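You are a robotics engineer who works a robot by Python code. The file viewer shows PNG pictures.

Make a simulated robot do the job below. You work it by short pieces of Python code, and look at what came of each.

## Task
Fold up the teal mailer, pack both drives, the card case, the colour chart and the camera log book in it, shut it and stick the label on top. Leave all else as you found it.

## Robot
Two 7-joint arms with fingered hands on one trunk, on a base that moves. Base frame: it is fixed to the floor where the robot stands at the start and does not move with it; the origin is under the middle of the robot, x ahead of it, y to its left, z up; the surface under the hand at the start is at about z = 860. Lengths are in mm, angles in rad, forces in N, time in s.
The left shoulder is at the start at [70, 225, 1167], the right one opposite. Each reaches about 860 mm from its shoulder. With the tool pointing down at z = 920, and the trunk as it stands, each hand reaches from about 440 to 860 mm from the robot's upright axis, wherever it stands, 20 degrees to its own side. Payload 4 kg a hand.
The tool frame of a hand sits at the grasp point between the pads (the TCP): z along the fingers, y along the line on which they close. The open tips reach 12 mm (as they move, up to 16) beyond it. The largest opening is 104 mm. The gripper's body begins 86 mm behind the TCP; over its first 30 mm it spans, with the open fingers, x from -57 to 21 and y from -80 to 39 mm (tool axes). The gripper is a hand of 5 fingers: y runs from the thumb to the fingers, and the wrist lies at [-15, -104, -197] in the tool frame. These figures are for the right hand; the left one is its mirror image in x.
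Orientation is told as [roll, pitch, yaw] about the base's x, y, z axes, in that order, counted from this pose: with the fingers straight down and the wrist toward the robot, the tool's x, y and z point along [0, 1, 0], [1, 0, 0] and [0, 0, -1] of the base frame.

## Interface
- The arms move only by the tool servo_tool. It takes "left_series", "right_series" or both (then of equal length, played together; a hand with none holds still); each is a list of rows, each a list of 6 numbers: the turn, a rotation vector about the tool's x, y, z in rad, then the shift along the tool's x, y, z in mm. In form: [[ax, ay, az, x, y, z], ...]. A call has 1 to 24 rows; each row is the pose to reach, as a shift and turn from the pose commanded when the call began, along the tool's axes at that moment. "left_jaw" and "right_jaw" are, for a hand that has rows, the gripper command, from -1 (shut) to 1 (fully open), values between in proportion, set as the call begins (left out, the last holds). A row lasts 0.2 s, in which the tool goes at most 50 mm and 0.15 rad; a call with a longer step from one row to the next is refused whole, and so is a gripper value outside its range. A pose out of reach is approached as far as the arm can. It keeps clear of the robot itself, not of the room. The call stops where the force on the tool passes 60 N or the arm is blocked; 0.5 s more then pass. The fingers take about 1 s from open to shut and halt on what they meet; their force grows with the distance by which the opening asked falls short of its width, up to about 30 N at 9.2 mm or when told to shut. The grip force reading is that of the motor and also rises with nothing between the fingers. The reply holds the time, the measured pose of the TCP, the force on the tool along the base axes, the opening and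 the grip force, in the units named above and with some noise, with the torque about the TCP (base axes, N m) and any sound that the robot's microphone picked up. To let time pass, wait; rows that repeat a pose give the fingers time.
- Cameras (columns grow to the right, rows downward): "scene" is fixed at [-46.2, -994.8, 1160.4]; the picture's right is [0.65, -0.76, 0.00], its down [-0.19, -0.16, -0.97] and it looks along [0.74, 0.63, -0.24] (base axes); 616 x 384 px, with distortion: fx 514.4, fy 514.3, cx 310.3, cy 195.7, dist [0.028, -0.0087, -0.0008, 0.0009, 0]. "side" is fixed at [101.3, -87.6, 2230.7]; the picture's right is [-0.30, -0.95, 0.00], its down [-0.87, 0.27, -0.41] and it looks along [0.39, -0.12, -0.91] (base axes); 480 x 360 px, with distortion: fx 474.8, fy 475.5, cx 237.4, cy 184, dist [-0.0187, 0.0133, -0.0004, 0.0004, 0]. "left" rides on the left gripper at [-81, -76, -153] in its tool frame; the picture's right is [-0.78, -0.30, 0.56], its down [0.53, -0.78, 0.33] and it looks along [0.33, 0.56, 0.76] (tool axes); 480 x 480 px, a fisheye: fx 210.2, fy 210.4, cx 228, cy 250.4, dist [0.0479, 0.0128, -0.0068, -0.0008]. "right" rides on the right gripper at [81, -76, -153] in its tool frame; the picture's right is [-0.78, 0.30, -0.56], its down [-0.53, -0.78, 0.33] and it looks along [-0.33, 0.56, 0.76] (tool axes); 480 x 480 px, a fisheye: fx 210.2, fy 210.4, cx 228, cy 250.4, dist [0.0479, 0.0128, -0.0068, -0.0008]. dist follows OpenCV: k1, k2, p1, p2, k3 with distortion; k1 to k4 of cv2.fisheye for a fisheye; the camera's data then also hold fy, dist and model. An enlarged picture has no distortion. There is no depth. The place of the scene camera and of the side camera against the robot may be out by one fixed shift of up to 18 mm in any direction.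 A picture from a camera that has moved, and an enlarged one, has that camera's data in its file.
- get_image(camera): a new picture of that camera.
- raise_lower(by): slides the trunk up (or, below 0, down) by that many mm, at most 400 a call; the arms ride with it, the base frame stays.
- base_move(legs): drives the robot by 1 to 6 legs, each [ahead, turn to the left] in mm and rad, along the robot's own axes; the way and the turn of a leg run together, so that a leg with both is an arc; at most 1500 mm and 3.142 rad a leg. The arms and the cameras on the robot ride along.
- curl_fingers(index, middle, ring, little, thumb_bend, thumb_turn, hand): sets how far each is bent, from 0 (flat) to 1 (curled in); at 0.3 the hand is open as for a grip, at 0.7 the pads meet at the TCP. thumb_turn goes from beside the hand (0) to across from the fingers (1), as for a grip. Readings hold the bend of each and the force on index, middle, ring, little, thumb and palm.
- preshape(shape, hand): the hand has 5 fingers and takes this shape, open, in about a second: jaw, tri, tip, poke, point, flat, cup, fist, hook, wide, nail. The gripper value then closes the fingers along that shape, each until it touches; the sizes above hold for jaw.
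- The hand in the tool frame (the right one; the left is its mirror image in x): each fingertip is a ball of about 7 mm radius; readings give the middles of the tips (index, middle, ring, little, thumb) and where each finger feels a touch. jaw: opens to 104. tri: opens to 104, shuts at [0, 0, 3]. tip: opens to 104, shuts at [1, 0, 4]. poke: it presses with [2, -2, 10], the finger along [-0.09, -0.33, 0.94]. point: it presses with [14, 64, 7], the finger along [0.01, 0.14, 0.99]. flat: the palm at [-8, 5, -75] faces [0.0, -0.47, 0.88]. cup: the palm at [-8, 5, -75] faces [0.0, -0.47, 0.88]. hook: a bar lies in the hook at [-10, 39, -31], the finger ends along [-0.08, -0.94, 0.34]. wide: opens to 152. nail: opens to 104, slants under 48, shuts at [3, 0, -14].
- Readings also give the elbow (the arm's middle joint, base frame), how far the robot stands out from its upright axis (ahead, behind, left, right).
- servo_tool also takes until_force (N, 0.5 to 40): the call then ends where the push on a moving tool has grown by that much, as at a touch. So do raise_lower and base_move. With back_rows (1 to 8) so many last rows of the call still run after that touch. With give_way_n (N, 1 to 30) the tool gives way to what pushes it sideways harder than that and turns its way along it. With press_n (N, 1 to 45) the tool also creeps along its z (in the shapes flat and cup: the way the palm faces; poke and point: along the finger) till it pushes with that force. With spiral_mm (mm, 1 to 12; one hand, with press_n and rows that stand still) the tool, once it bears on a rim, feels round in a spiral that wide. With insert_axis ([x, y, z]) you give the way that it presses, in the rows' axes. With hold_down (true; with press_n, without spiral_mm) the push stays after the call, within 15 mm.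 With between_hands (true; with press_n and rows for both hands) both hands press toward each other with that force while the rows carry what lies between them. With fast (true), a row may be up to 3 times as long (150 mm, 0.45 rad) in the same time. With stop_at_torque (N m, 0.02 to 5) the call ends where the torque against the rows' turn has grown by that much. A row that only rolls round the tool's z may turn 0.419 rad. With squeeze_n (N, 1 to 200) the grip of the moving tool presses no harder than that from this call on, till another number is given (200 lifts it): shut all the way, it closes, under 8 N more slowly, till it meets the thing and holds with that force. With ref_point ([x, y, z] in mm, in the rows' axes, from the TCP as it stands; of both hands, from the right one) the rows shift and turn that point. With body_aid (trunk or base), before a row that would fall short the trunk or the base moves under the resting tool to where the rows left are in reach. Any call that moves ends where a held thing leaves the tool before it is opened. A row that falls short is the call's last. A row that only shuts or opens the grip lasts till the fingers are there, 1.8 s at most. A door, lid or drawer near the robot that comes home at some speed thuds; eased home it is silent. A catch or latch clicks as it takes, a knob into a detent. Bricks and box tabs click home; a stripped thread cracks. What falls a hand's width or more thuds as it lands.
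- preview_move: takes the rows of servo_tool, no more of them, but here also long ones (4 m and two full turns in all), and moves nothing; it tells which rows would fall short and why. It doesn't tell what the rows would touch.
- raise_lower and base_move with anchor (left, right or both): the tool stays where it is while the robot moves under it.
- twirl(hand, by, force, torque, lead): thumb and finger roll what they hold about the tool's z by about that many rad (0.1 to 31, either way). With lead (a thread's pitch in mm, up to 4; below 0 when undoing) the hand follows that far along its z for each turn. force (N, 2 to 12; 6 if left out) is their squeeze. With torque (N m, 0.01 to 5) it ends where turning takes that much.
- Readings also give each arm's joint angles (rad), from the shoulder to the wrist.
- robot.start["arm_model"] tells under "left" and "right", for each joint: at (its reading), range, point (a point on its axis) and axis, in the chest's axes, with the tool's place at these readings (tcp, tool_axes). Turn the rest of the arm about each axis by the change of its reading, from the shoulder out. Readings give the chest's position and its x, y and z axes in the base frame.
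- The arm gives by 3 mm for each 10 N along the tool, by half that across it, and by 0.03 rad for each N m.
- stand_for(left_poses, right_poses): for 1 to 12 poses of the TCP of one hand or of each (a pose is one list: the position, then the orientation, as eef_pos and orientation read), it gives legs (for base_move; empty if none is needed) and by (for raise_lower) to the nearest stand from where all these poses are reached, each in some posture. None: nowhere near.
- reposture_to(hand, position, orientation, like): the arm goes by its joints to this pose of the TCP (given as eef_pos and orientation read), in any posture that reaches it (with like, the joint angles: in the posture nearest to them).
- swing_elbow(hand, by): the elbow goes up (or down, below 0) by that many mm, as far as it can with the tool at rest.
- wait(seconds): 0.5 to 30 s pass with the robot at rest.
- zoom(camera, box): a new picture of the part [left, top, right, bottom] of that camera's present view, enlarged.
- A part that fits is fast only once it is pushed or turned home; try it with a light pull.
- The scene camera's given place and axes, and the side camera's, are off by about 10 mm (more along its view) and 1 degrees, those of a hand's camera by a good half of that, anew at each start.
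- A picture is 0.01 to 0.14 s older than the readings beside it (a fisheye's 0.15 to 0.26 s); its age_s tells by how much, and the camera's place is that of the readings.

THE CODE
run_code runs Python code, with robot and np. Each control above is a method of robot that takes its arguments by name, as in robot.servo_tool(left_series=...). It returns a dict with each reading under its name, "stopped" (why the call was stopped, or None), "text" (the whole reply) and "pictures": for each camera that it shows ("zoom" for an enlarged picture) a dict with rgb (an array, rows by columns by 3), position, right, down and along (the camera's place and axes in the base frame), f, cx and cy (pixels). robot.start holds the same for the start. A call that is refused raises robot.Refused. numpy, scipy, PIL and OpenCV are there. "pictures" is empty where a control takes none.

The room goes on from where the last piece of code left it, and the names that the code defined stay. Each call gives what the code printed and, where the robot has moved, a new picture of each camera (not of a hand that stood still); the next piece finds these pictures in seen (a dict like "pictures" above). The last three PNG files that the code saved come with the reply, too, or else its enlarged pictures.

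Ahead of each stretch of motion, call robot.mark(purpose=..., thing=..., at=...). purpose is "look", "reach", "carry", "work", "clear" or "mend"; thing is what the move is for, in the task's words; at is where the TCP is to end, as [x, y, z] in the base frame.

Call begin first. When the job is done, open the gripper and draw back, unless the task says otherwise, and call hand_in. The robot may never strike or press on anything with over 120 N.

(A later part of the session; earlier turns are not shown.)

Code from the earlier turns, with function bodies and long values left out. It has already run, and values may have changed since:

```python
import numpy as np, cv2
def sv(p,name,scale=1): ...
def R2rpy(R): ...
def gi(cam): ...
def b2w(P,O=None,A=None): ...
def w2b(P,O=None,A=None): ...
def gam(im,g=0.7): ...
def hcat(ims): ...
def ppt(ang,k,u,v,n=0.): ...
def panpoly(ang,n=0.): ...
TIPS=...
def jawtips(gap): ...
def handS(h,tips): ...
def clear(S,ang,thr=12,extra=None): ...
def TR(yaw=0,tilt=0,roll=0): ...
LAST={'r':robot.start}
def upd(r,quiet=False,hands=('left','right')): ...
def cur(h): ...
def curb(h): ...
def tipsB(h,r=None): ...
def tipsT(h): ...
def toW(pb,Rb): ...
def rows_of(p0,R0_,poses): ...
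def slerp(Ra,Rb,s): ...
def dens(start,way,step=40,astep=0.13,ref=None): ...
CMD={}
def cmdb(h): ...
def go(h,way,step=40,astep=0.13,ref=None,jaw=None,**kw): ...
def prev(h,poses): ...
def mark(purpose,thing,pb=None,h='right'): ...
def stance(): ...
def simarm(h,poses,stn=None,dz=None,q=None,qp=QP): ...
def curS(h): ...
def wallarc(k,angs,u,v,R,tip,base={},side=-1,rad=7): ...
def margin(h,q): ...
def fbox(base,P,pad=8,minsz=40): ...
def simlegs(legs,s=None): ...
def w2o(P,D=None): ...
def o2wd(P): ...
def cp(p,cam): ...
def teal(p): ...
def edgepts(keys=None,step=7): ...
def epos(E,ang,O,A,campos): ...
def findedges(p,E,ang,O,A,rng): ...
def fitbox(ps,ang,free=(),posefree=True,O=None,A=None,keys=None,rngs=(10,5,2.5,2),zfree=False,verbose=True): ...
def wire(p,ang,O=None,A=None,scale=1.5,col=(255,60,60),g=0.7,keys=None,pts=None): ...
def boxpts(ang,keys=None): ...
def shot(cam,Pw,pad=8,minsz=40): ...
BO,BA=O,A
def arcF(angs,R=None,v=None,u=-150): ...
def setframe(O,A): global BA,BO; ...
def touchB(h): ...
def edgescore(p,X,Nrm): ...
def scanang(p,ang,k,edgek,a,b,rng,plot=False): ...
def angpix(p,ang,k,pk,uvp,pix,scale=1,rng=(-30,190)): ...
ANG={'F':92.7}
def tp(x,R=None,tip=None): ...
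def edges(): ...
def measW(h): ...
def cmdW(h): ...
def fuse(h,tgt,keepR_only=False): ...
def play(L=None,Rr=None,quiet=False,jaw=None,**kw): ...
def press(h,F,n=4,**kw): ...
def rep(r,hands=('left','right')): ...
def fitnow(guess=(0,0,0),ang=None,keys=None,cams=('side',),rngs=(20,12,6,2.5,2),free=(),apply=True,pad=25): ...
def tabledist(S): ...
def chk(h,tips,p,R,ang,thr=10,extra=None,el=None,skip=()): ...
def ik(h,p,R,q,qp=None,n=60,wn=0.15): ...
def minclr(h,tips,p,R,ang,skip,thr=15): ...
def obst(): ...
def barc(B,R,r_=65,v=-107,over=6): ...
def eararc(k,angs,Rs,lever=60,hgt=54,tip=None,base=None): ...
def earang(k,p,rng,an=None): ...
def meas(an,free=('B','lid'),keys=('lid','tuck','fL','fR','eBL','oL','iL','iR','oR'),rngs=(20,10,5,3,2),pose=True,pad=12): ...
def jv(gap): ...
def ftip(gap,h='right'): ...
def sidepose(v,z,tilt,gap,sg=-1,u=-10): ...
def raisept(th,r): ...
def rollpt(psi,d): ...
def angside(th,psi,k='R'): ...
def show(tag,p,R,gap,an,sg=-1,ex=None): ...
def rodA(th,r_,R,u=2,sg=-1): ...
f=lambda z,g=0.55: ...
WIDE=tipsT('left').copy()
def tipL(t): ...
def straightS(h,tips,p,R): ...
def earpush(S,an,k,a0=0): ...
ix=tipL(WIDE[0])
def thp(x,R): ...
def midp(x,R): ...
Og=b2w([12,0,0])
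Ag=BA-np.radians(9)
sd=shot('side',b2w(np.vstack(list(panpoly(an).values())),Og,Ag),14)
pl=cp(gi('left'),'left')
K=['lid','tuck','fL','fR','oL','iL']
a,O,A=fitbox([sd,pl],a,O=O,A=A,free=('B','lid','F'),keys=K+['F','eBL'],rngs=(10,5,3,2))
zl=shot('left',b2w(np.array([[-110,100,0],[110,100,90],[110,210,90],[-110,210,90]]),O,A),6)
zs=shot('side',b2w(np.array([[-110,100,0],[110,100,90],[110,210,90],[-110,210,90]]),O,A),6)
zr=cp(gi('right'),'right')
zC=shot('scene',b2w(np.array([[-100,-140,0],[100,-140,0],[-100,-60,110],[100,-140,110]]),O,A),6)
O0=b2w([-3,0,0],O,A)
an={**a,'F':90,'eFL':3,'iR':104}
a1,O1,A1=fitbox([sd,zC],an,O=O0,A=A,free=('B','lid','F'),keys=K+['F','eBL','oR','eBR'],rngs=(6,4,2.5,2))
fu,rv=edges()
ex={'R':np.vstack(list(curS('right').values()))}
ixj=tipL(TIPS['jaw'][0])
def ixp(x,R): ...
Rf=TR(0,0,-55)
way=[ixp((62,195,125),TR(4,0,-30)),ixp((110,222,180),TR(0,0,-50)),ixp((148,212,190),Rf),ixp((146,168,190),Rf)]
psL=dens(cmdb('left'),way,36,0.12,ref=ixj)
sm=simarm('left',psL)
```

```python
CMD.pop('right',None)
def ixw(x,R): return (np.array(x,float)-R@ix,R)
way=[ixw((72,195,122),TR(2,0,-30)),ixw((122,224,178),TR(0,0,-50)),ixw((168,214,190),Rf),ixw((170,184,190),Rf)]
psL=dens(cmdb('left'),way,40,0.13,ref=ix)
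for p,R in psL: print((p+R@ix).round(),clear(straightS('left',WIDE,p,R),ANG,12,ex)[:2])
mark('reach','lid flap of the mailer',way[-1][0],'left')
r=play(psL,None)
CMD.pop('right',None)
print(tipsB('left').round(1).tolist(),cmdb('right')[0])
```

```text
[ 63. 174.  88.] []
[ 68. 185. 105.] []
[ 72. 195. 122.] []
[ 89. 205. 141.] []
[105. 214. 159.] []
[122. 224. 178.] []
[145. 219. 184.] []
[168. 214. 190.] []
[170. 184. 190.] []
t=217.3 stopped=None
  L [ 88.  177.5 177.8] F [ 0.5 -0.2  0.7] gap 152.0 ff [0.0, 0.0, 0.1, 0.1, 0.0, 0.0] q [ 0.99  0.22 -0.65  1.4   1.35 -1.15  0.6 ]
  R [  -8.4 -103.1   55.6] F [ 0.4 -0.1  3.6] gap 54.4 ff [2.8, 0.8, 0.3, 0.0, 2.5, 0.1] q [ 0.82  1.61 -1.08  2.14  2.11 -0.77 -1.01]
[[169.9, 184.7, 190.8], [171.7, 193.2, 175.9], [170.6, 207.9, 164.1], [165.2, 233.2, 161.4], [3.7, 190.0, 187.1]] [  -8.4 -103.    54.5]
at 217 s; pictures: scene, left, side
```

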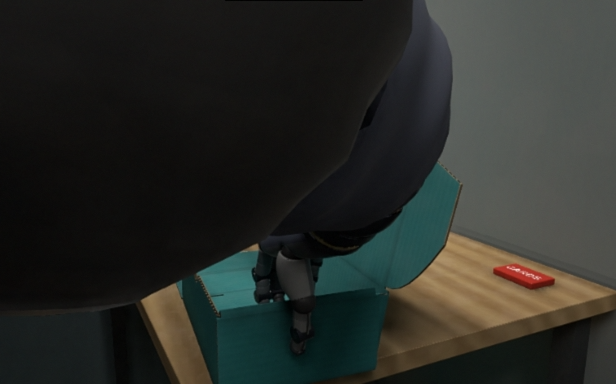

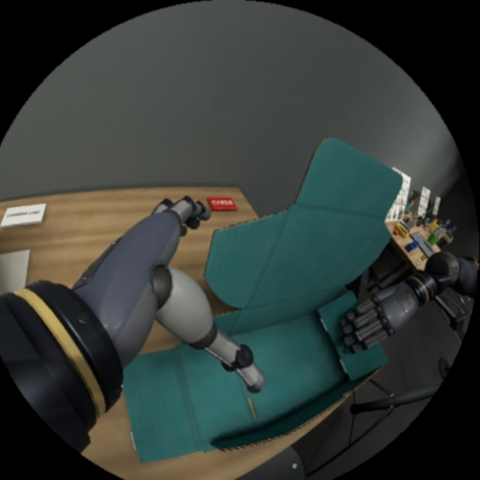

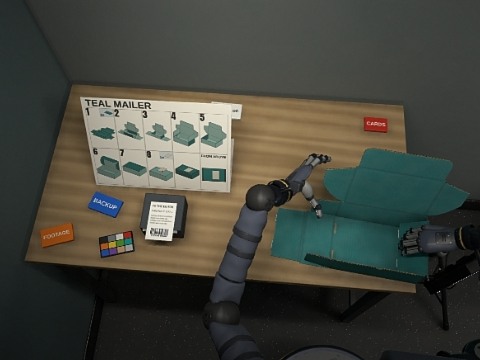

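```python
OBS={}
OBS['log1']=shot('left',w2o(np.array([[960,-348,860],[909,-326,870],[949,-232,870],[1001,-253,870.]])),10)
OBS['case1']=shot('left',w2o(np.array([[720,-810,860],[800,-720,875.]])),12)
pr,Rr_=cmdb('right')
Rn=TR(90,9,0); pn=pr+[1,0,4.5]
way=[ixp((140,166,190),Rf),ixp((95,167,192),Rf),ixp((62,168,192),Rf)]
psL=dens(cmdb('left'),[(*way[0],14),(*way[1],18),(*way[2],12)],astep=0.1)
psR=dens((pr,Rr_),[(pn,Rn)],2,0.04)
print(len(psL),len(psR))
mark('work','back wall of the mailer',way[-1][0],'left')
r=play(psL,psR,jaw={'left':104/76-1})
print(tipsB('left').round(1).tolist(),tipsB('right').round(1).tolist())
an={**ANG,'B':91,'lid':6,'fL':6,'iR':100}
sd=shot('side',boxpts(an),14); zC=shot('scene',b2w(np.array([[-100,-140,0],[100,-140,0],[-100,-60,110],[100,-140,110]])),6)
a1,O1,A1=fitbox([sd,zC],an,free=('B','lid','F','fL'),keys=K+['F','eBL','oR','eBR'],rngs=(20,10,6,4,2.5,2))
sv(hcat([wire(sd,a1,O1,A1,1.9),wire(zC,a1,O1,A1,1.3)]),'a.png')
```

```text
7 3
t=219.1 stopped=None
  L [  2.3 173.5 188.3] F [ 1.5 -0.5  0.4] gap 89.5 ff [1.1, 0.0, 0.0, 0.0, 0.0, 0.0] q [ 0.86  0.38 -0.61  1.79  1.32 -1.19  0.81]
  R [  -7.3 -104.6   60.8] F [-1.2  0.1  2.1] gap 45.7 ff [1.0, 2.2, 1.4, 0.0, 3.6, 0.1] q [ 0.82  1.64 -1.08  2.16  2.1  -0.72 -0.93]
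[[57.0, 167.4, 190.6], [54.7, 175.7, 175.9], [61.3, 189.6, 165.2], [58.5, 213.8, 163.8], [-40.6, 169.6, 185.5]] [[-13.4, -74.8, 60.8], [2.5, -70.7, 61.9], [18.9, -72.2, 66.0], [35.5, -78.2, 77.0], [-6.2, -131.6, 53.5]]
fit: shift(box) [-25.7   1.    0. ] turn 11.76 {'B': (80.1, 0), 'lid': (5.3, 1), 'F': (90.9, 50), 'fL': (5.4, 28)} n 276 med 0.36
at 219 s; pictures: scene, right, left, side, a.png
```

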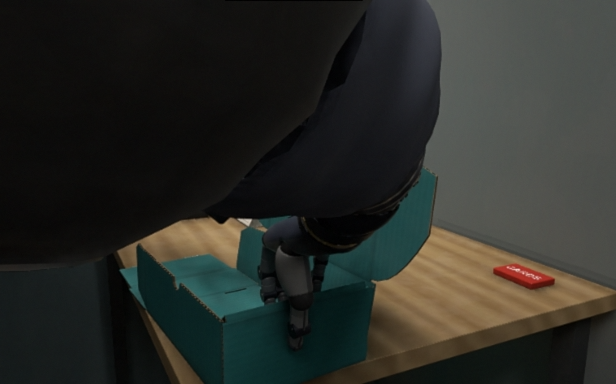

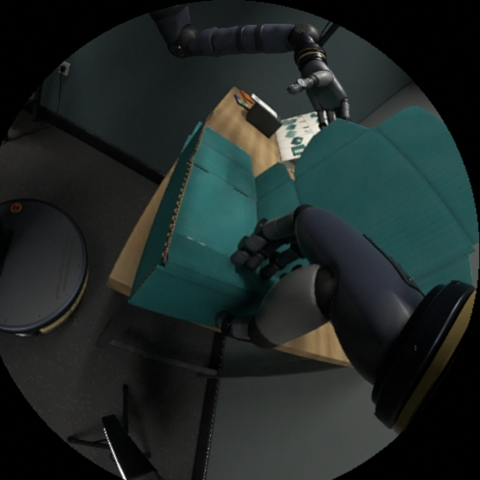

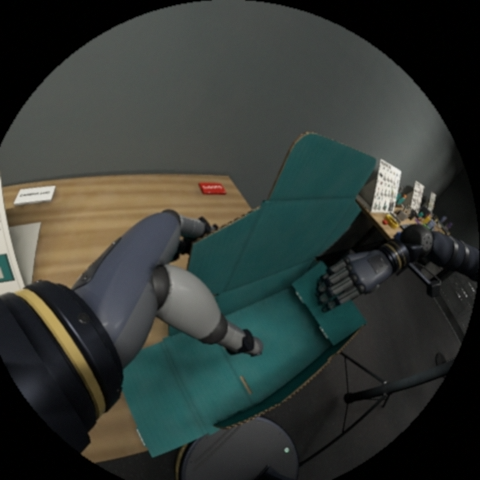

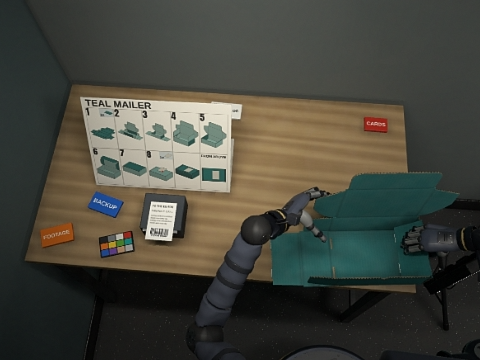

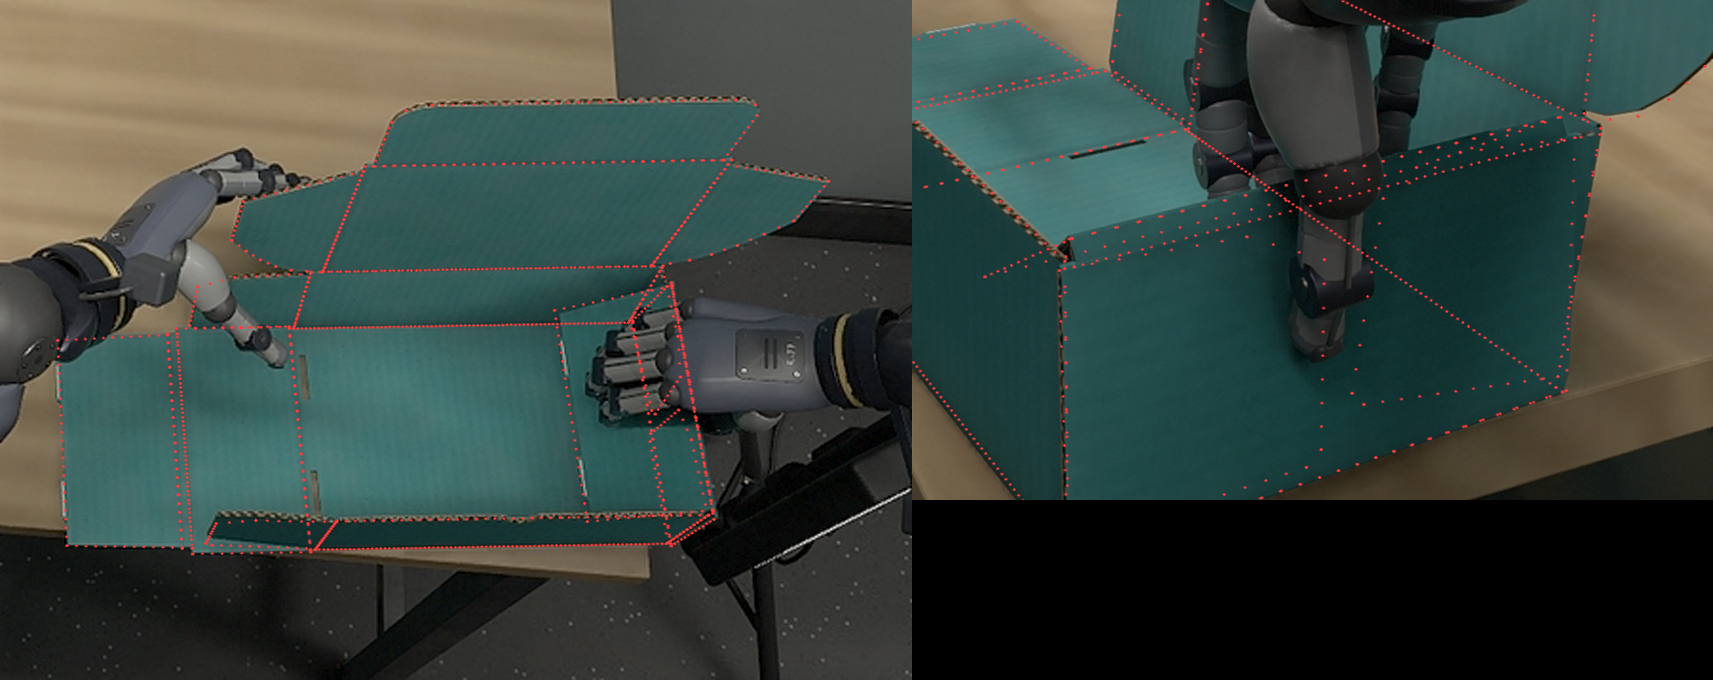

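```python
setframe(O1,A1); ANG.update({k:float(a1[k]) for k in ('B','lid','F','fL')})
CMD.pop('right',None)
print(BO,np.degrees(BA))
print('R',curb('right')[0].round(1),np.degrees(R2rpy(curb('right')[1])).round(1),tipsB('right').round(1).tolist(),touchB('right'))
print('L',curb('left')[0].round(1),np.degrees(R2rpy(curb('left')[1])).round(1),tipsB('left').round(1).tolist())
fu,rv=edges(); print('edges',fu(-126),fu(126),fu(290),rv(-80),rv(80))
def psi_of(t,s=20,o=90):
    an={'oR':o,'sR':s}; h=ppt(an,'sR',0,-216.5); d=np.array([t[1]-h[1],t[2]-h[2]]); r=np.hypot(*d)
    return np.degrees(np.arctan2(d[0],d[1])+np.arcsin(8.4/r)),np.sqrt(r*r-8.4**2)
for t in tipsB('right')[:3]: print(np.round(psi_of(t),1))
def innerpt(psi,d,s,o=90,k='R'):
    sg=-1 if k=='R' else 1
    x=ppt({'o'+k:o,'s'+k:s,'i'+k:psi-s-(o-90)},'i'+k,0,sg*(216.5+d),-8.4); return abs(x[1]),x[2]
for psi,d,s,tilt,gap in ((112,56,20,13,60),(115,56,20,12,58),(118,56,20,12,56),(135,56,36,9,46),(155,56,60,4,32),(170,56,80,0,20),(180,56,90,0,10)):
    p,R=sidepose(*innerpt(psi,d,s),tilt,gap,u=-8); t=jawtips(gap)@R.T+p
    print(psi,p.round(1),t[1].round(1),t[4].round(1),chk('right',jawtips(gap),p,R,{**ANG,'sR':s,'iR':psi-s},4)[:5])
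```

```text
[ 347.8 -556.7  859.7] -16.270382771284186
R [  -3.5 -107.1   60.8] [ 0.1 -9.1 78.4] [[-3.5, -76.7, 60.8], [13.0, -76.0, 61.9], [28.7, -80.8, 66.0], [43.7, -90.0, 77.0], [-7.9, -133.8, 53.5]] [[-3.8, -81.1, 57.1], [16.5, -77.4, 53.1], [31.3, -84.3, 60.5], None, [-7.9, -127.4, 53.3]]
L [ 62.5 163.2 188.3] [-54.9   0.2 -11.7] [[114.9, 146.1, 190.6], [114.3, 154.6, 175.9], [123.6, 166.9, 165.2], [125.7, 191.2, 163.8], [19.7, 168.1, 185.5]]
edges -107.47571929844977 -82.49976393412236 -66.24557076051244 -110.9407887301898 -126.63040043708409
[131.1  55.5]
[129.8  55.6]
[129.7  49.3]
112 [  -8.  -106.    73.4] [  3.  -69.   77.8] [  -8.  -142.5   62.5] [(-0.0, 'middle_tip', 'iR'), (0.5, 'index_tip', 'iR'), (3.9, 'ring_tip', 'iR')]
115 [  -8.  -105.8   71.4] [  3.  -69.8  74.9] [  -8.  -141.5   61.3] [(0.0, 'middle_tip', 'iR'), (0.4, 'index_tip', 'iR'), (3.8, 'ring_tip', 'iR')]
118 [  -8.  -105.8   68.7] [  3.  -70.7  72.1] [  -8.  -140.5   58.8] [(0.0, 'middle_tip', 'iR'), (0.4, 'index_tip', 'iR'), (3.7, 'ring_tip', 'iR')]
135 [  -8.  -107.1   55.7] [  3.  -76.8  56.4] [  -8.  -137.3   48.3] [(-0.0, 'middle_tip', 'iR'), (0.3, 'index_tip', 'iR'), (2.4, 'thumb_tip', 'oR'), (3.2, 'ring_tip', 'iR')]
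155 [  -8.  -112.4   43.1] [  3.  -89.2  40.7] [  -8.  -136.1   38.7] [(0.0, 'middle_tip', 'iR'), (0.1, 'index_tip', 'iR'), (1.2, 'thumb_tip', 'oR'), (2.4, 'ring_tip', 'iR')]
170 [  -8.  -118.6   35.9] [   3.  -101.6   31.9] [  -8.  -136.6   33.1] [(0.0, 'index_tip', 'iR'), (-0.0, 'middle_tip', 'iR'), (1.7, 'ring_tip', 'iR'), (1.7, 'thumb_tip', 'oR')]
180 [  -8.  -123.1   32.4] [   3.  -111.1   28.4] [  -8.  -136.1   29.5] [(0.0, 'index_tip', 'iR'), (0.0, 'middle_tip', 'iR'), (1.0, 'ring_tip', 'iR'), (1.2, 'thumb_tip', 'oR'), (2.5, 'little_tip', 'iR')]
at 219 s; pictures: none, as the robot has not moved
```

```python
tg=sidepose(*innerpt(115,56,20),12,54,u=-6); tg=(tg[0]+[0,1,0],tg[1])
mark('mend','right side wall of the mailer',tg[0],'right')
r=go('right',[tg],step=5,astep=0.07,jaw=jv(54))
print(tipsB('right').round(1).tolist(),[np.round(psi_of(t),1) for t in tipsB('right')[:2]])
def state(an=None,free=('B','lid','F','fL'),rngs=(12,6,4,2.5,2),show=True,keys=None,apply=True):
    an=ANG if an is None else an
    sd=shot('side',boxpts(an),16); zC=shot('scene',b2w(np.array([[-100,-140,0],[100,-140,0],[-100,-60,110],[100,-140,110]])),8)
    a1,O1,A1=fitbox([sd,zC],an,free=free,keys=keys or K+['F','eBL','oR','eBR'],rngs=rngs)
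    if show: sv(hcat([wire(sd,a1,O1,A1,1.8),wire(zC,a1,O1,A1,1.3)]),'a.png')
    if apply: setframe(O1,A1); ANG.update({k:float(v) for k,v in a1.items()})
    return sd,zC
_=state({**ANG,'iR':95})
```

```text
t=221.5 stopped=None
  L [ 62.7 162.7 188.1] F [-0.1 -0.5 -0.7] gap 99.0 ff [0.1, 0.0, 0.0, 0.0, 0.1, 0.1] q [ 0.86  0.38 -0.61  1.79  1.32 -1.19  0.81]
  R [  -7.6 -102.6   72.1] F [ 0.5 -0.3  0.4] gap 52.6 ff [0.0, 0.7, 0.0, 0.1, 1.0, 0.1] q [ 0.84  1.59 -1.06  2.08  2.27 -0.89 -1.19]
[[-12.9, -68.4, 75.7], [1.7, -67.7, 75.1], [19.4, -68.2, 79.0], [35.5, -71.7, 90.7], [-8.5, -134.4, 61.9]] [array([113.7,  57.1]), array([113.9,  58. ])]
fit: shift(box) [-4.2  4.6  0. ] turn 0.56 {'B': (83.6, 0), 'lid': (-1.4, 1), 'F': (90.6, 39), 'fL': (1.3, 29)} n 252 med 0.37
at 221 s; pictures: scene, right, side, a.png
```

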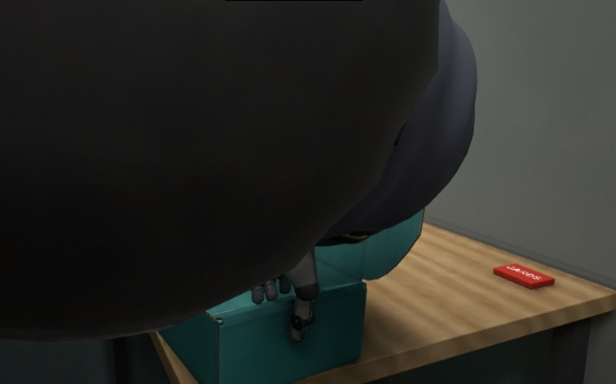

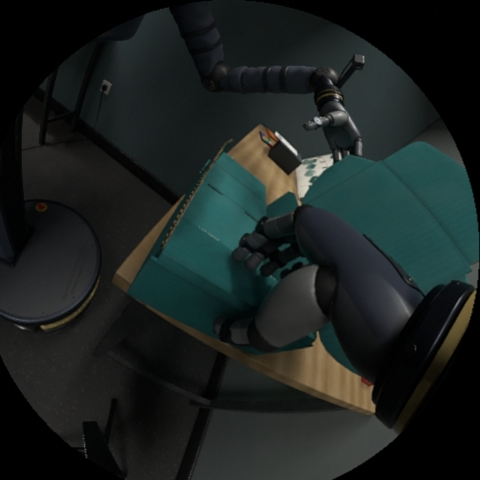

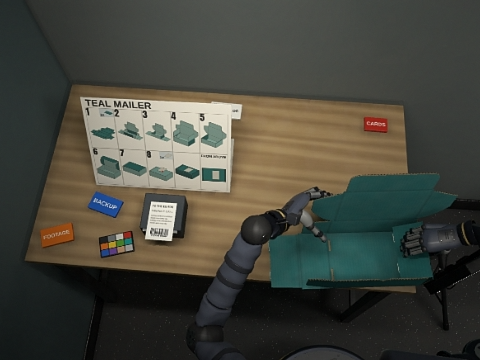

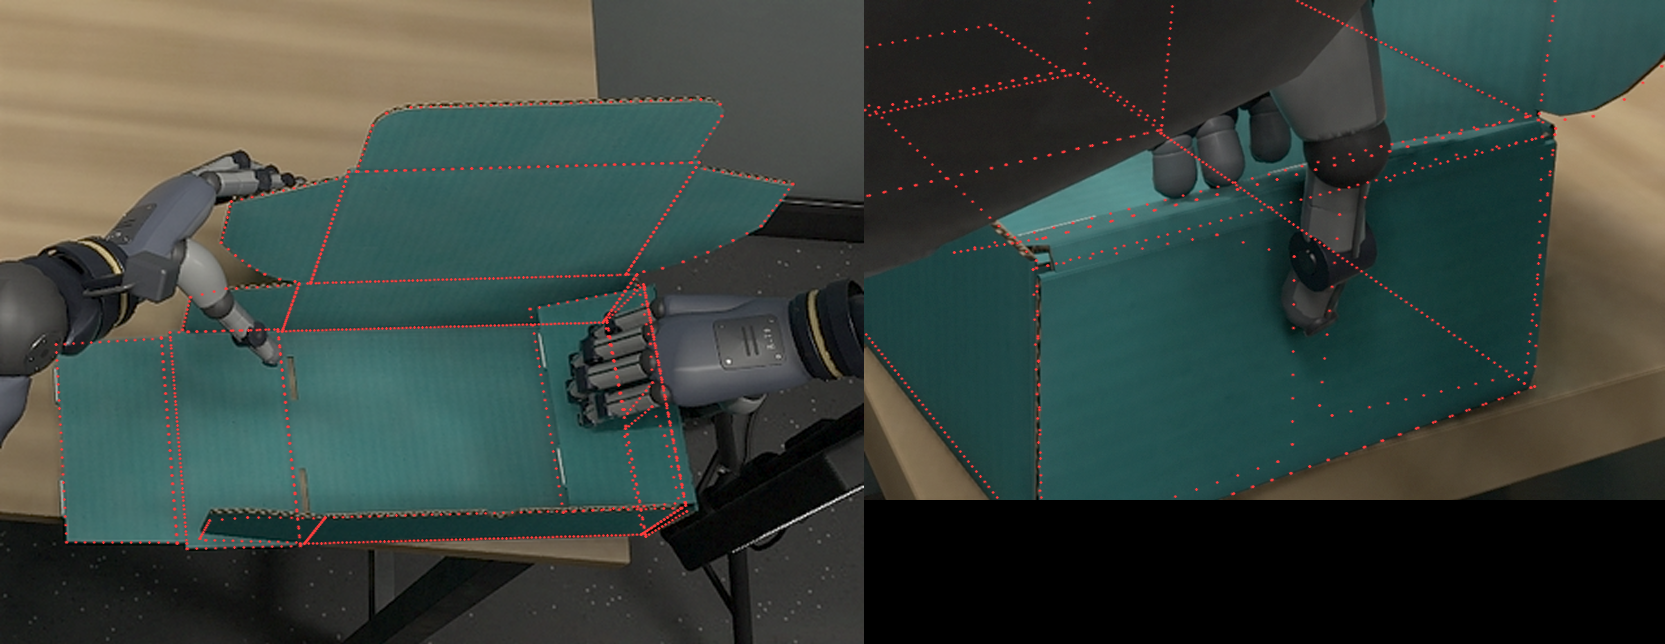

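```python
CMD.pop('left',None)
p,R=cmdb('left'); tg=(p+[-32,0,1],R)
mark('work','back wall of the mailer',tg[0],'left')
r=go('left',[tg],step=9)
sd,zC=state({**ANG,'B':90,'lid':1,'fL':3,'sR':40,'iR':74})
zR=shot('right',b2w(np.array([[-95,-140,60],[-95,-60,60],[-40,-140,100],[-40,-60,100],[-95,-140,100]])),10)
zC1=shot('scene',P1b:=b2w(np.array([[-95,-132,70],[-65,-112,100],[-95,-112,70],[-65,-132,100]])),4,30)
zC2=shot('scene',b2w(np.array([[95,-132,70],[65,-112,100],[95,-112,70],[65,-132,100]])),4,30)
sv(hcat([gam(zR['rgb'],.55),gam(zC1['rgb'],.55),gam(zC2['rgb'],.55)]),'b.png')
```

```text
t=222.7 stopped=None
  L [ 38.3 158.1 191.2] F [1.1 0.6 0.8] gap 99.0 ff [0.3, 0.0, 0.1, 0.1, 0.0, 0.0] q [ 0.81  0.43 -0.6   1.92  1.31 -1.2   0.88]
  R [  -4.6 -107.2   72.3] F [ 0.5 -1.1  0.4] gap 50.6 ff [0.1, 0.3, 0.0, 0.0, 0.8, 0.0] q [ 0.84  1.59 -1.06  2.08  2.27 -0.89 -1.19]
fit: shift(box) [-2.5  1.2  0. ] turn 0.73 {'B': (90.3, 0), 'lid': (-0.2, 1), 'F': (91.2, 39), 'fL': (0.7, 28)} n 227 med 0.34
at 223 s; pictures: scene, left, side, a.png, b.png
```

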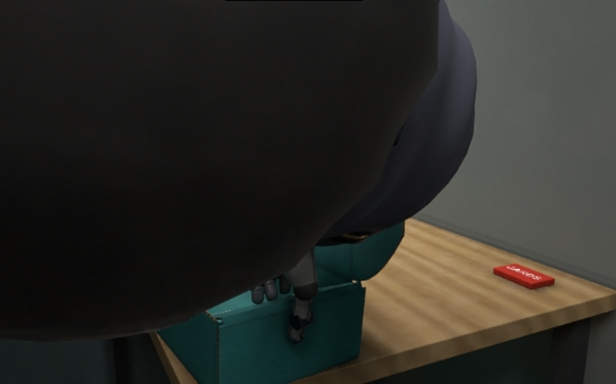

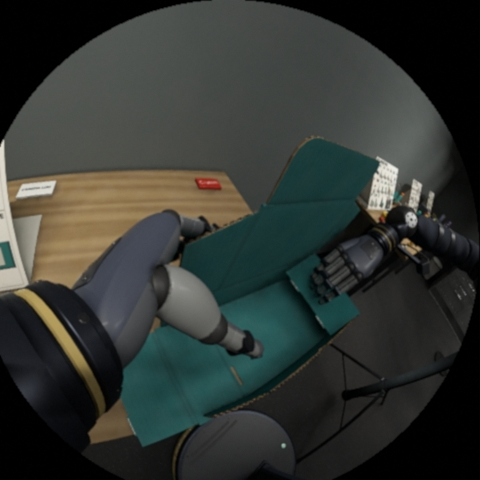

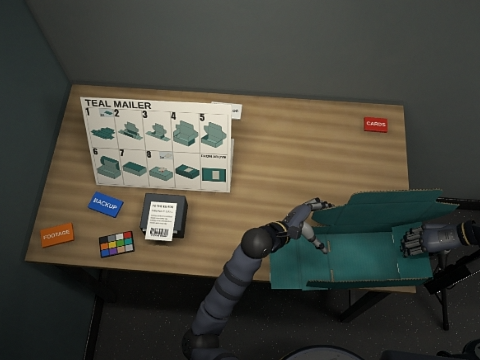

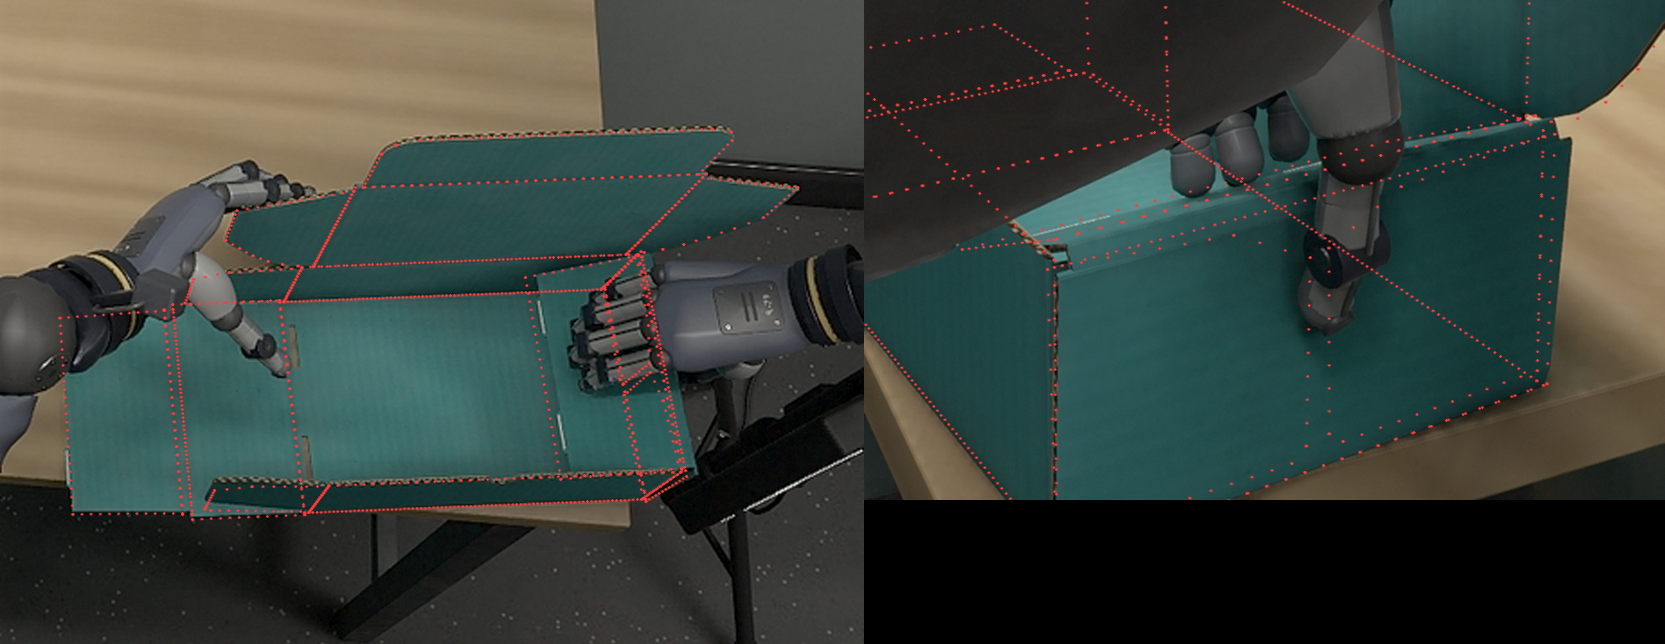

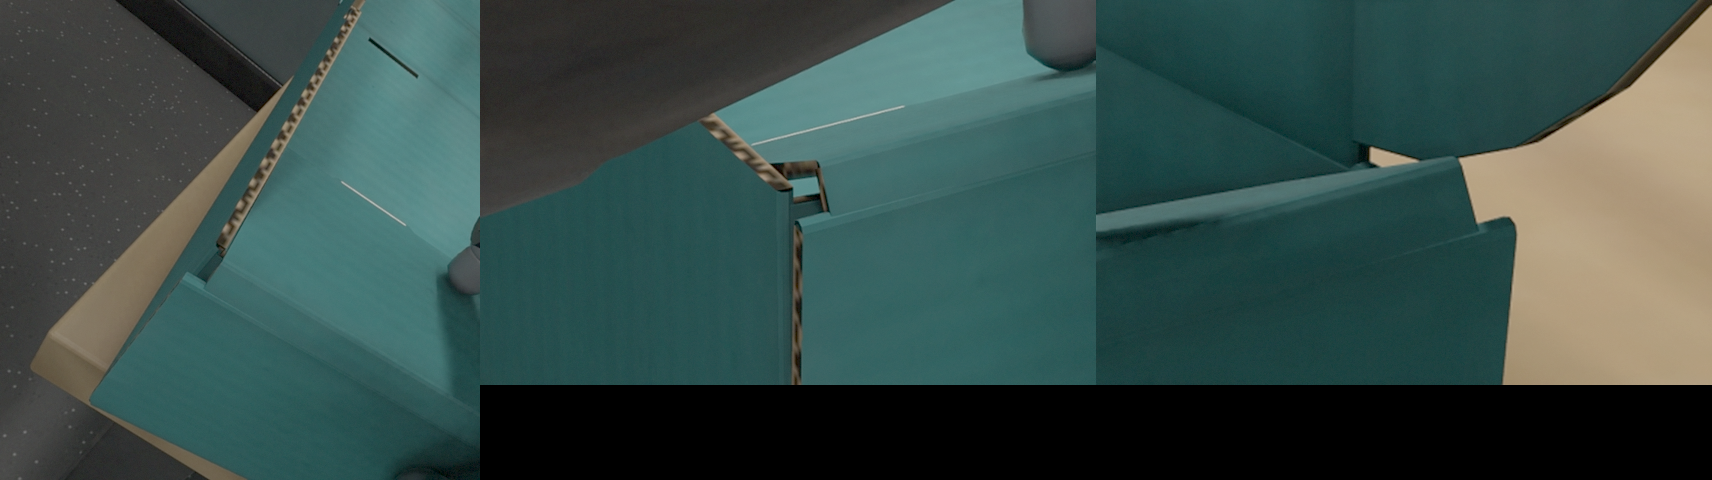

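```python
def rollpose(psi,d,s,tilt,sg=-1,u=-6,vth=134.5):
    v,z=innerpt(psi,d,s)
    best=min(np.arange(0,104,0.5),key=lambda g:abs(abs((sidepose(v,z,tilt,g,sg,u)[0]+sidepose(v,z,tilt,g,sg,u)[1]@(jawtips(g)[4]))[1])-vth))
    return sidepose(v,z,tilt,best,sg,u),best
CMD.pop('right',None)
st=[(132,56,45,9),(150,56,55,5),(166,56,65,1)]
for s in st:
    (p,R),g=rollpose(*s); t=jawtips(g)@R.T+p
    print(s,g,p.round(1),t[1].round(1),t[4].round(1),chk('right',jawtips(g),p,R,{**ANG,'oR':90,'sR':s[2],'iR':s[0]-s[2]},4)[:6])
mark('work','right side wall of the mailer',rollpose(*st[-1])[0][0],'right')
for s in st[:2]:
    tg,g=rollpose(*s)
    r=go('right',[tg],step=7,jaw=jv(g-3))
    print(tipsB('right').round(1).tolist())
    if r['stopped'] or np.linalg.norm(r['right_wrist_force'])>9: break
```

```text
(132, 56, 45, 9) 45.5 [  -6.  -104.3   57.4] [  5.  -74.3  58.1] [  -6.  -134.3   50.1] [(-0.6, 'thumb_tip', 'oR'), (-0.0, 'middle_tip', 'iR'), (0.3, 'index_tip', 'iR'), (2.6, 'thumb_tip', 'eFR'), (2.9, 'thumb', 'oR'), (3.3, 'ring_tip', 'iR')]
(150, 56, 55, 5) 34.0 [  -6.  -109.7   46. ] [  5.  -85.5  44.1] [  -6.  -134.4   41.2] [(-0.5, 'thumb_tip', 'oR'), (0.0, 'middle_tip', 'iR'), (0.1, 'index_tip', 'iR'), (2.6, 'ring_tip', 'iR'), (2.7, 'thumb_tip', 'eFR'), (2.9, 'thumb', 'oR')]
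(166, 56, 65, 1) 21.0 [  -6.  -116.    38.7] [  5.  -98.5  35.1] [  -6.  -134.5   35.6] [(-0.4, 'thumb_tip', 'oR'), (0.0, 'index_tip', 'iR'), (0.0, 'middle_tip', 'iR'), (1.9, 'ring_tip', 'iR'), (2.8, 'thumb', 'oR'), (2.8, 'thumb_tip', 'eFR')]
t=223.7 stopped=None
  L [ 43.1 156.3 191. ] F [ 0.4  0.2 -0.1] gap 99.0 ff [0.0, 0.1, 0.1, 0.1, 0.1, 0.1] q [ 0.81  0.43 -0.6   1.92  1.31 -1.2   0.88]
  R [  -5.5 -104.4   56.2] F [ 0.3 -1.5  0.9] gap 43.6 ff [1.2, 0.1, 0.2, 0.0, 2.3, 0.0] q [ 0.83  1.55 -1.06  2.09  2.17 -0.89 -1.12]
[[-12.6, -75.0, 57.8], [5.0, -73.2, 58.1], [21.4, -77.3, 59.6], [37.5, -77.7, 72.3], [-5.9, -128.5, 50.8]]
t=224.8 stopped=None
  L [ 42.9 156.6 191.1] F [ 0.2 -0.   0.6] gap 99.0 ff [0.1, 0.1, 0.0, 0.1, 0.0, 0.0] q [ 0.81  0.43 -0.6   1.92  1.31 -1.2   0.88]
  R [  -5.  -109.4   45.8] F [-0.5  1.6  1.1] gap 26.0 ff [1.3, 0.1, 0.5, 0.0, 0.8, 0.1] q [ 0.84  1.53 -1.06  2.1   2.05 -0.93 -1.03]
[[-10.8, -90.5, 44.5], [6.4, -88.5, 45.0], [22.3, -89.9, 46.5], [37.0, -90.2, 59.7], [-5.0, -121.0, 43.7]]
at 225 s; pictures: scene, right, side
```

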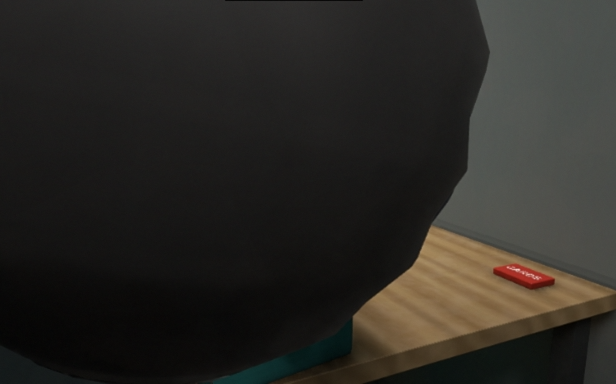

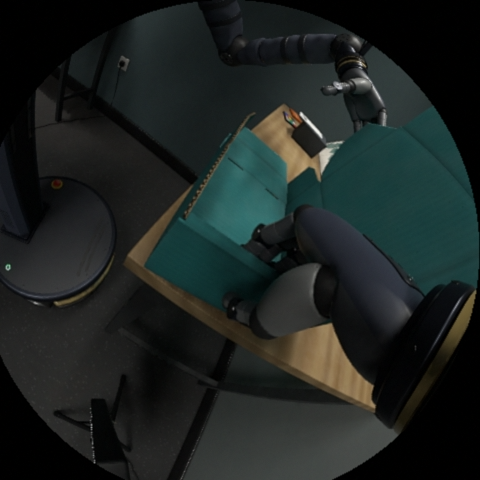

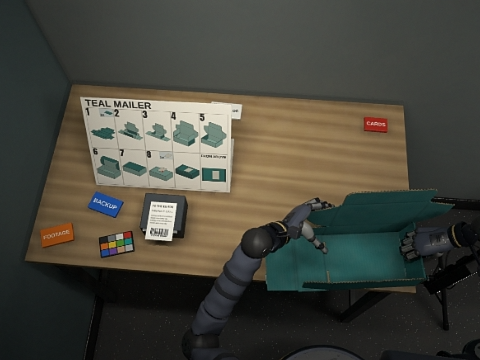

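```python
print(LAST['r']['right_elbow'],np.linalg.norm(np.array(LAST['r']['right_elbow'])-[-46,-995,1160]))
def state(an=None,free=('B','lid','F','fL'),rngs=(16,8,4,2.5,2),show=True,keys=None,apply=True,guess=(0,0,0),scene=False):
    an=ANG if an is None else an; Og=b2w([guess[0],guess[1],0]); Ag=BA+np.radians(guess[2])
    sd=shot('side',b2w(np.vstack(list(panpoly(an).values())),Og,Ag),16); ps=[sd]
    if scene: ps.append(shot('scene',b2w(np.vstack(list(panpoly(an).values())),Og,Ag),8))
    a1,O1,A1=fitbox(ps,an,O=Og,A=Ag,free=free,keys=keys or K+['F','eBL','oR','eBR'],rngs=rngs)
    print('   moved',w2b(O1)[:2].round(1),'%.2f deg'%np.degrees(A1-BA))
    if show: sv(hcat([wire(p,a1,O1,A1,1.8 if p is sd else 1.3) for p in ps]),'a.png')
    if apply: setframe(O1,A1); ANG.update({k:float(v) for k,v in a1.items()})
    return ps
_=state({**ANG,'sR':55,'iR':108},guess=(0,10,0))
print(tipsB('right').round(1).tolist(),touchB('right'))
zL=shot('left',b2w(np.array([[-90,-135,0],[90,-135,0],[-90,-80,0],[90,-80,0],[-90,-135,100],[90,-135,100]])),6)
zR=shot('right',b2w(np.array([[-95,-140,60],[-95,-90,60],[-40,-140,100],[-40,-90,100],[-95,-140,100]])),10)
sv(hcat([cv2.resize(gam(zL['rgb'],.5),None,fx=1.6,fy=1.6),cv2.resize(gam(zR['rgb'],.5),None,fx=1.6,fy=1.6)]),'b.png')
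```

```text
[19.9, -911.6, 1150.4] 106.72642596845448
fit: shift(box) [-2.8  1.9  0. ] turn 0.33 {'B': (88.9, 0), 'lid': (1.0, 1), 'F': (92.0, 34), 'fL': (1.5, 28)} n 192 med 0.31
   moved [-2.8 11.9] 0.33 deg
[[-8.6, -102.4, 44.5], [8.6, -100.5, 45.0], [24.5, -101.9, 46.5], [39.2, -102.4, 59.7], [-3.0, -132.9, 43.7]] [[-9.4, -108.9, 43.6], None, [24.4, -108.4, 45.5], None, [-3.4, -126.2, 43.5]]
at 225 s; pictures: a.png, b.png
```

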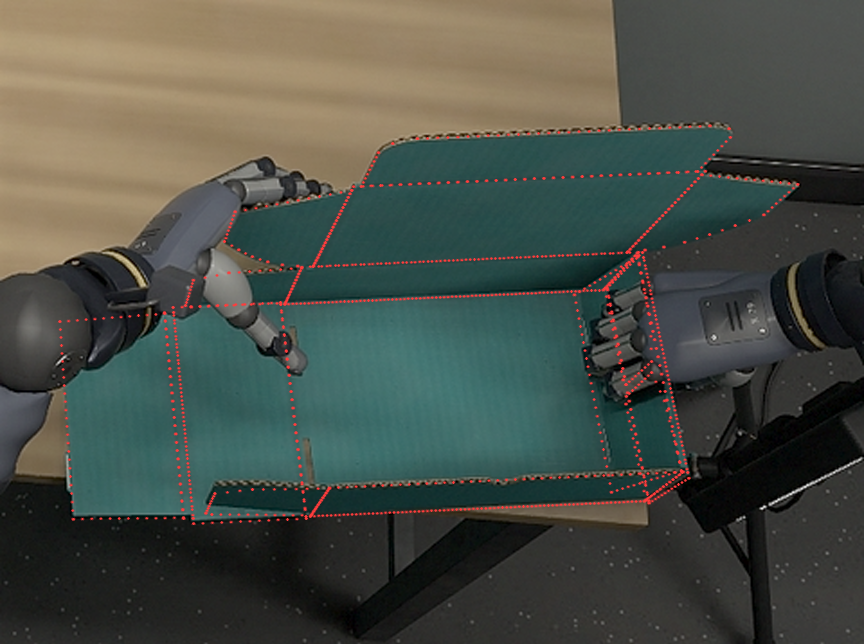

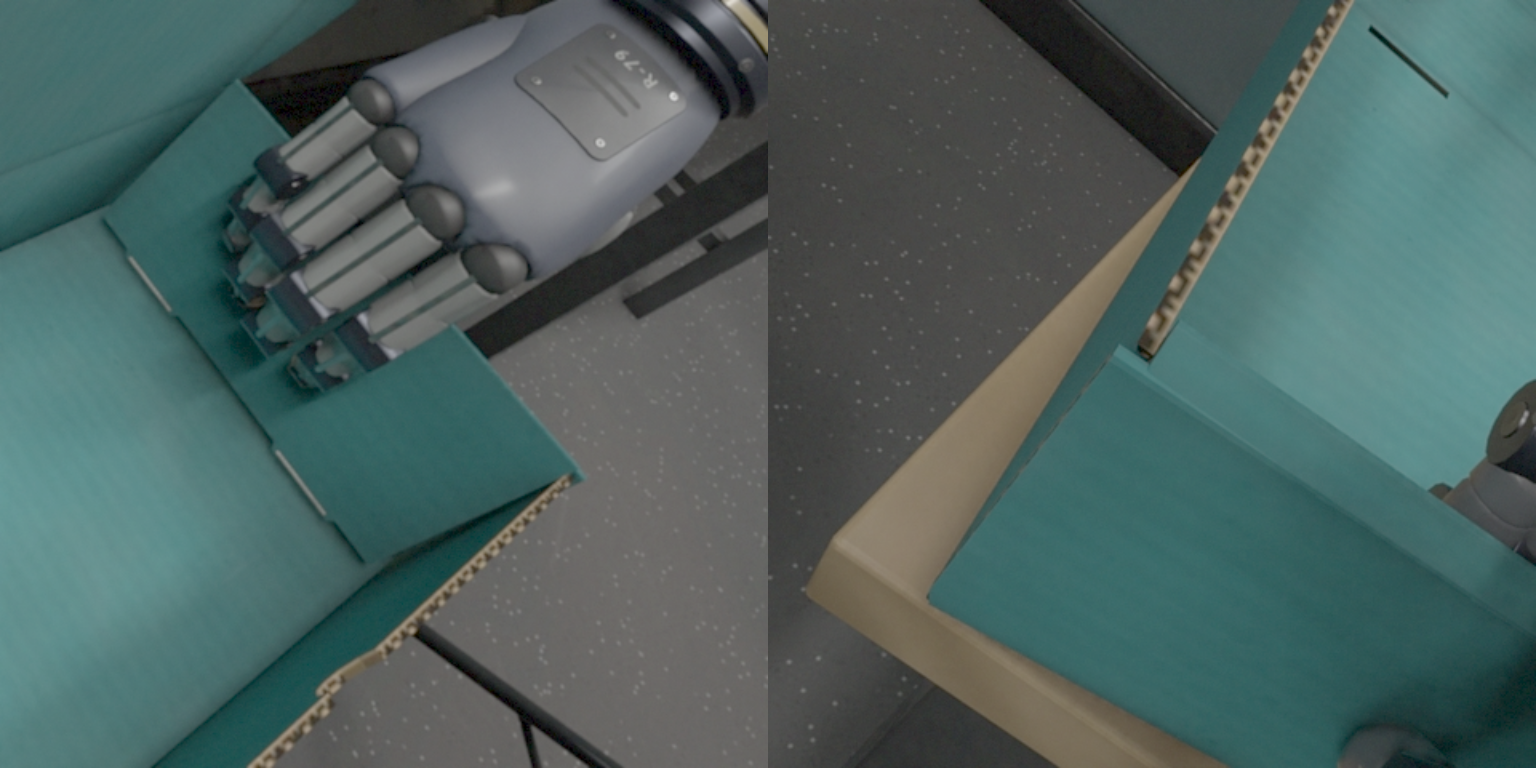

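```python
CMD.pop('right',None)
print(cmdb('right')[0])
tg=(np.array([-3,-123,35.]),TR(90,1,0))
mark('work','right side wall of the mailer',tg[0],'right')
ps=dens(cmdb('right'),[tg],4,0.04); ps+= [ps[-1]]*2
r=play(None,ps,jaw={'right':-1},squeeze_n=15)
print(tipsB('right').round(1).tolist(),r['right_finger_force'])
zL=shot('left',b2w(np.array([[-90,-135,0],[90,-135,0],[-90,-80,0],[90,-80,0],[-90,-135,100],[90,-135,100]])),6)
zR=shot('right',b2w(np.array([[-95,-140,60],[-95,-90,60],[-40,-140,100],[-40,-90,100],[-95,-140,100]])),10)
sv(hcat([cv2.resize(gam(zL['rgb'],.5),None,fx=1.6,fy=1.6),cv2.resize(gam(zR['rgb'],.5),None,fx=1.6,fy=1.6)]),'b.png')
```

```text
[  -2.9 -121.5   45.5]
t=226.4 stopped=None
  L [ 46.1 144.6 191. ] F [ 0.3 -0.   0.1] gap 99.0 ff [0.2, 0.0, 0.0, 0.1, 0.0, 0.0] q [ 0.81  0.43 -0.6   1.92  1.31 -1.2   0.88]
  R [  -3.6 -122.    36.9] F [-0.6 -1.   7.2] gap 17.8 ff [5.3, 1.1, 1.4, 0.0, 9.1, 0.0] q [ 0.84  1.5  -1.06  2.11  1.95 -0.96 -0.95]
[[-8.9, -109.0, 35.2], [8.0, -107.7, 34.6], [24.3, -108.1, 38.1], [39.6, -108.2, 49.6], [-3.4, -127.3, 37.6]] 15.2
at 226 s; pictures: scene, right, side, b.png
```

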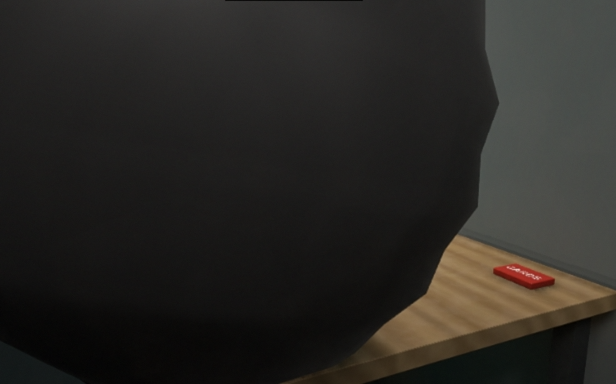

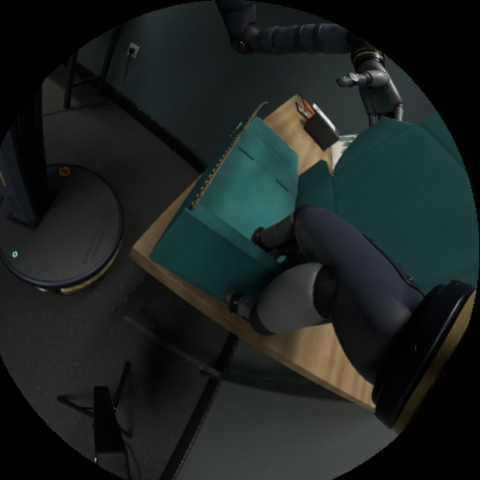

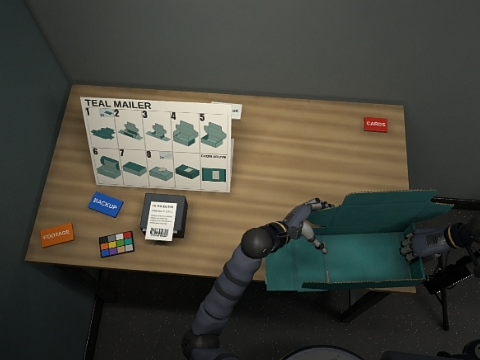

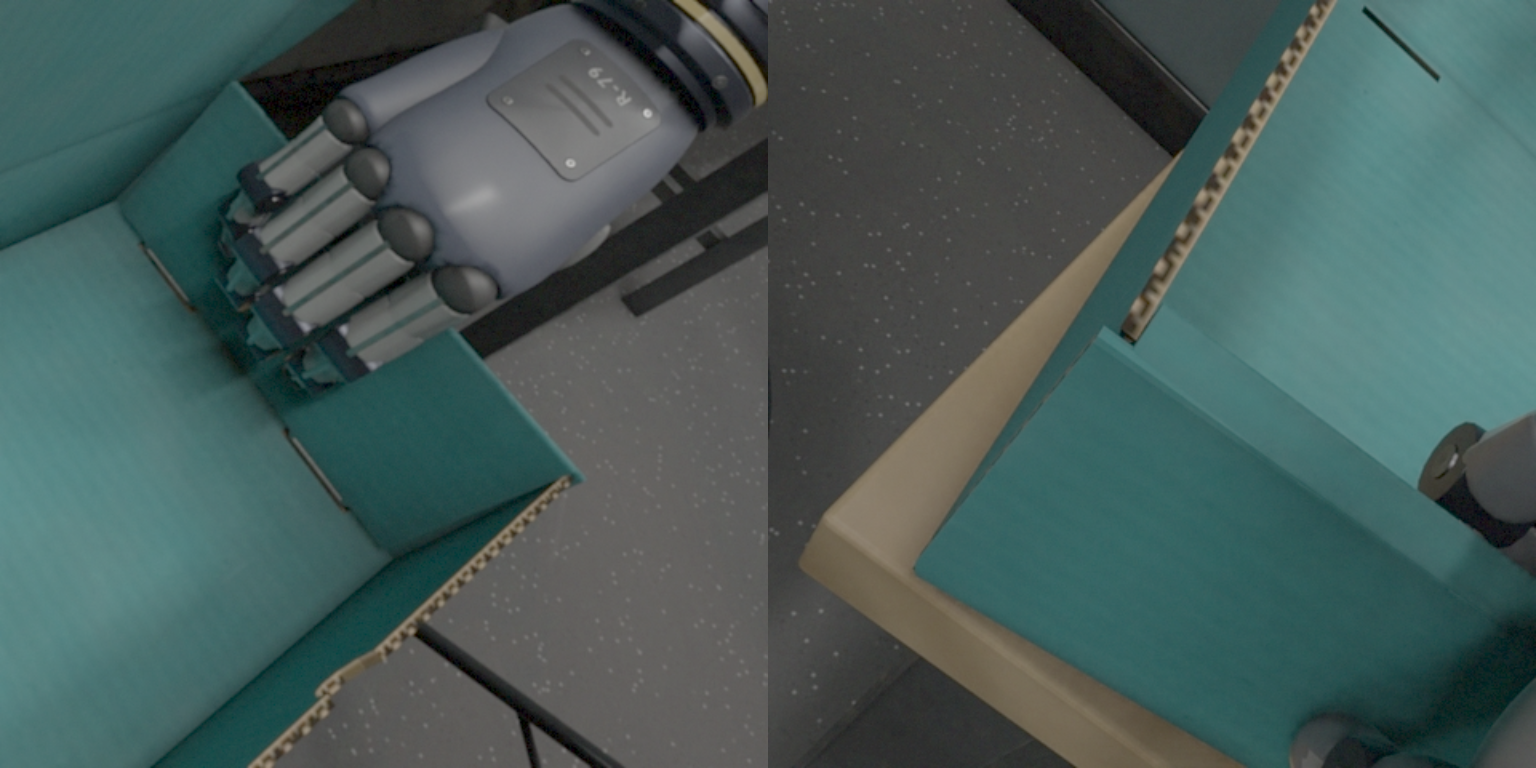

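```python
print([l for l in r['text'].split('\n') if not l.startswith(('left_','right_'))])
_=state({**ANG,'sR':80,'iR':100},guess=(0,4,0),show=False)
print(tipsB('right').round(1).tolist(),touchB('right'))
z1=shot('left',b2w(np.array([[-62,-122,0],[-24,-122,0],[-62,-112,12],[-24,-112,12]])),4,30)
z2=shot('left',b2w(np.array([[62,-122,0],[24,-122,0],[62,-112,12],[24,-112,12]])),4,30)
z3=shot('side',b2w(np.array([[-85,-130,0],[-20,-130,90],[-85,-100,90],[-20,-100,0]])),4,30)
z4=shot('right',b2w(np.array([[-90,-130,80],[-70,-115,92],[-90,-115,80],[-70,-130,92]])),4,30)
f=lambda z,g=0.5,s=1.6: cv2.resize(gam(z['rgb'],g),None,fx=s,fy=s,interpolation=cv2.INTER_CUBIC)
sv(hcat([f(z1),f(z2)]),'a.png'); sv(hcat([f(z3),f(z4)]),'b.png')
```

```text
['time_s: 226.4', "right joints allow a turn about the tool's z of: [1.222, -2.793]", 'trunk travel left (down, up): [-659.0, 281.0]', 'robot x, y, heading: [-57.6, -355.9, -0.032]', 'stands out: [572.0, 270.0, 427.0, 621.0]', 'chest position: [-60.5, -356.1, 1163.8]', 'chest axes: [[0.9994, -0.035, 0.0006], [0.035, 0.9994, -0.0001], [-0.0006, 0.0001, 1.0]]']
fit: shift(box) [-0.7 -2.6  0. ] turn -0.15 {'B': (88.7, 0), 'lid': (1.2, 1), 'F': (92.1, 34), 'fL': (1.6, 28)} n 195 med 0.32
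   moved [-0.7  1.4] -0.15 deg
[[-7.9, -110.5, 35.2], [9.0, -109.1, 34.6], [25.2, -109.5, 38.1], [40.6, -109.5, 49.6], [-2.4, -128.7, 37.6]] [[-9.0, -115.6, 34.8], [8.1, -115.2, 35.8], [24.5, -114.5, 38.3], None, [-2.8, -124.6, 37.4]]
at 226 s; pictures: a.png, b.png
```

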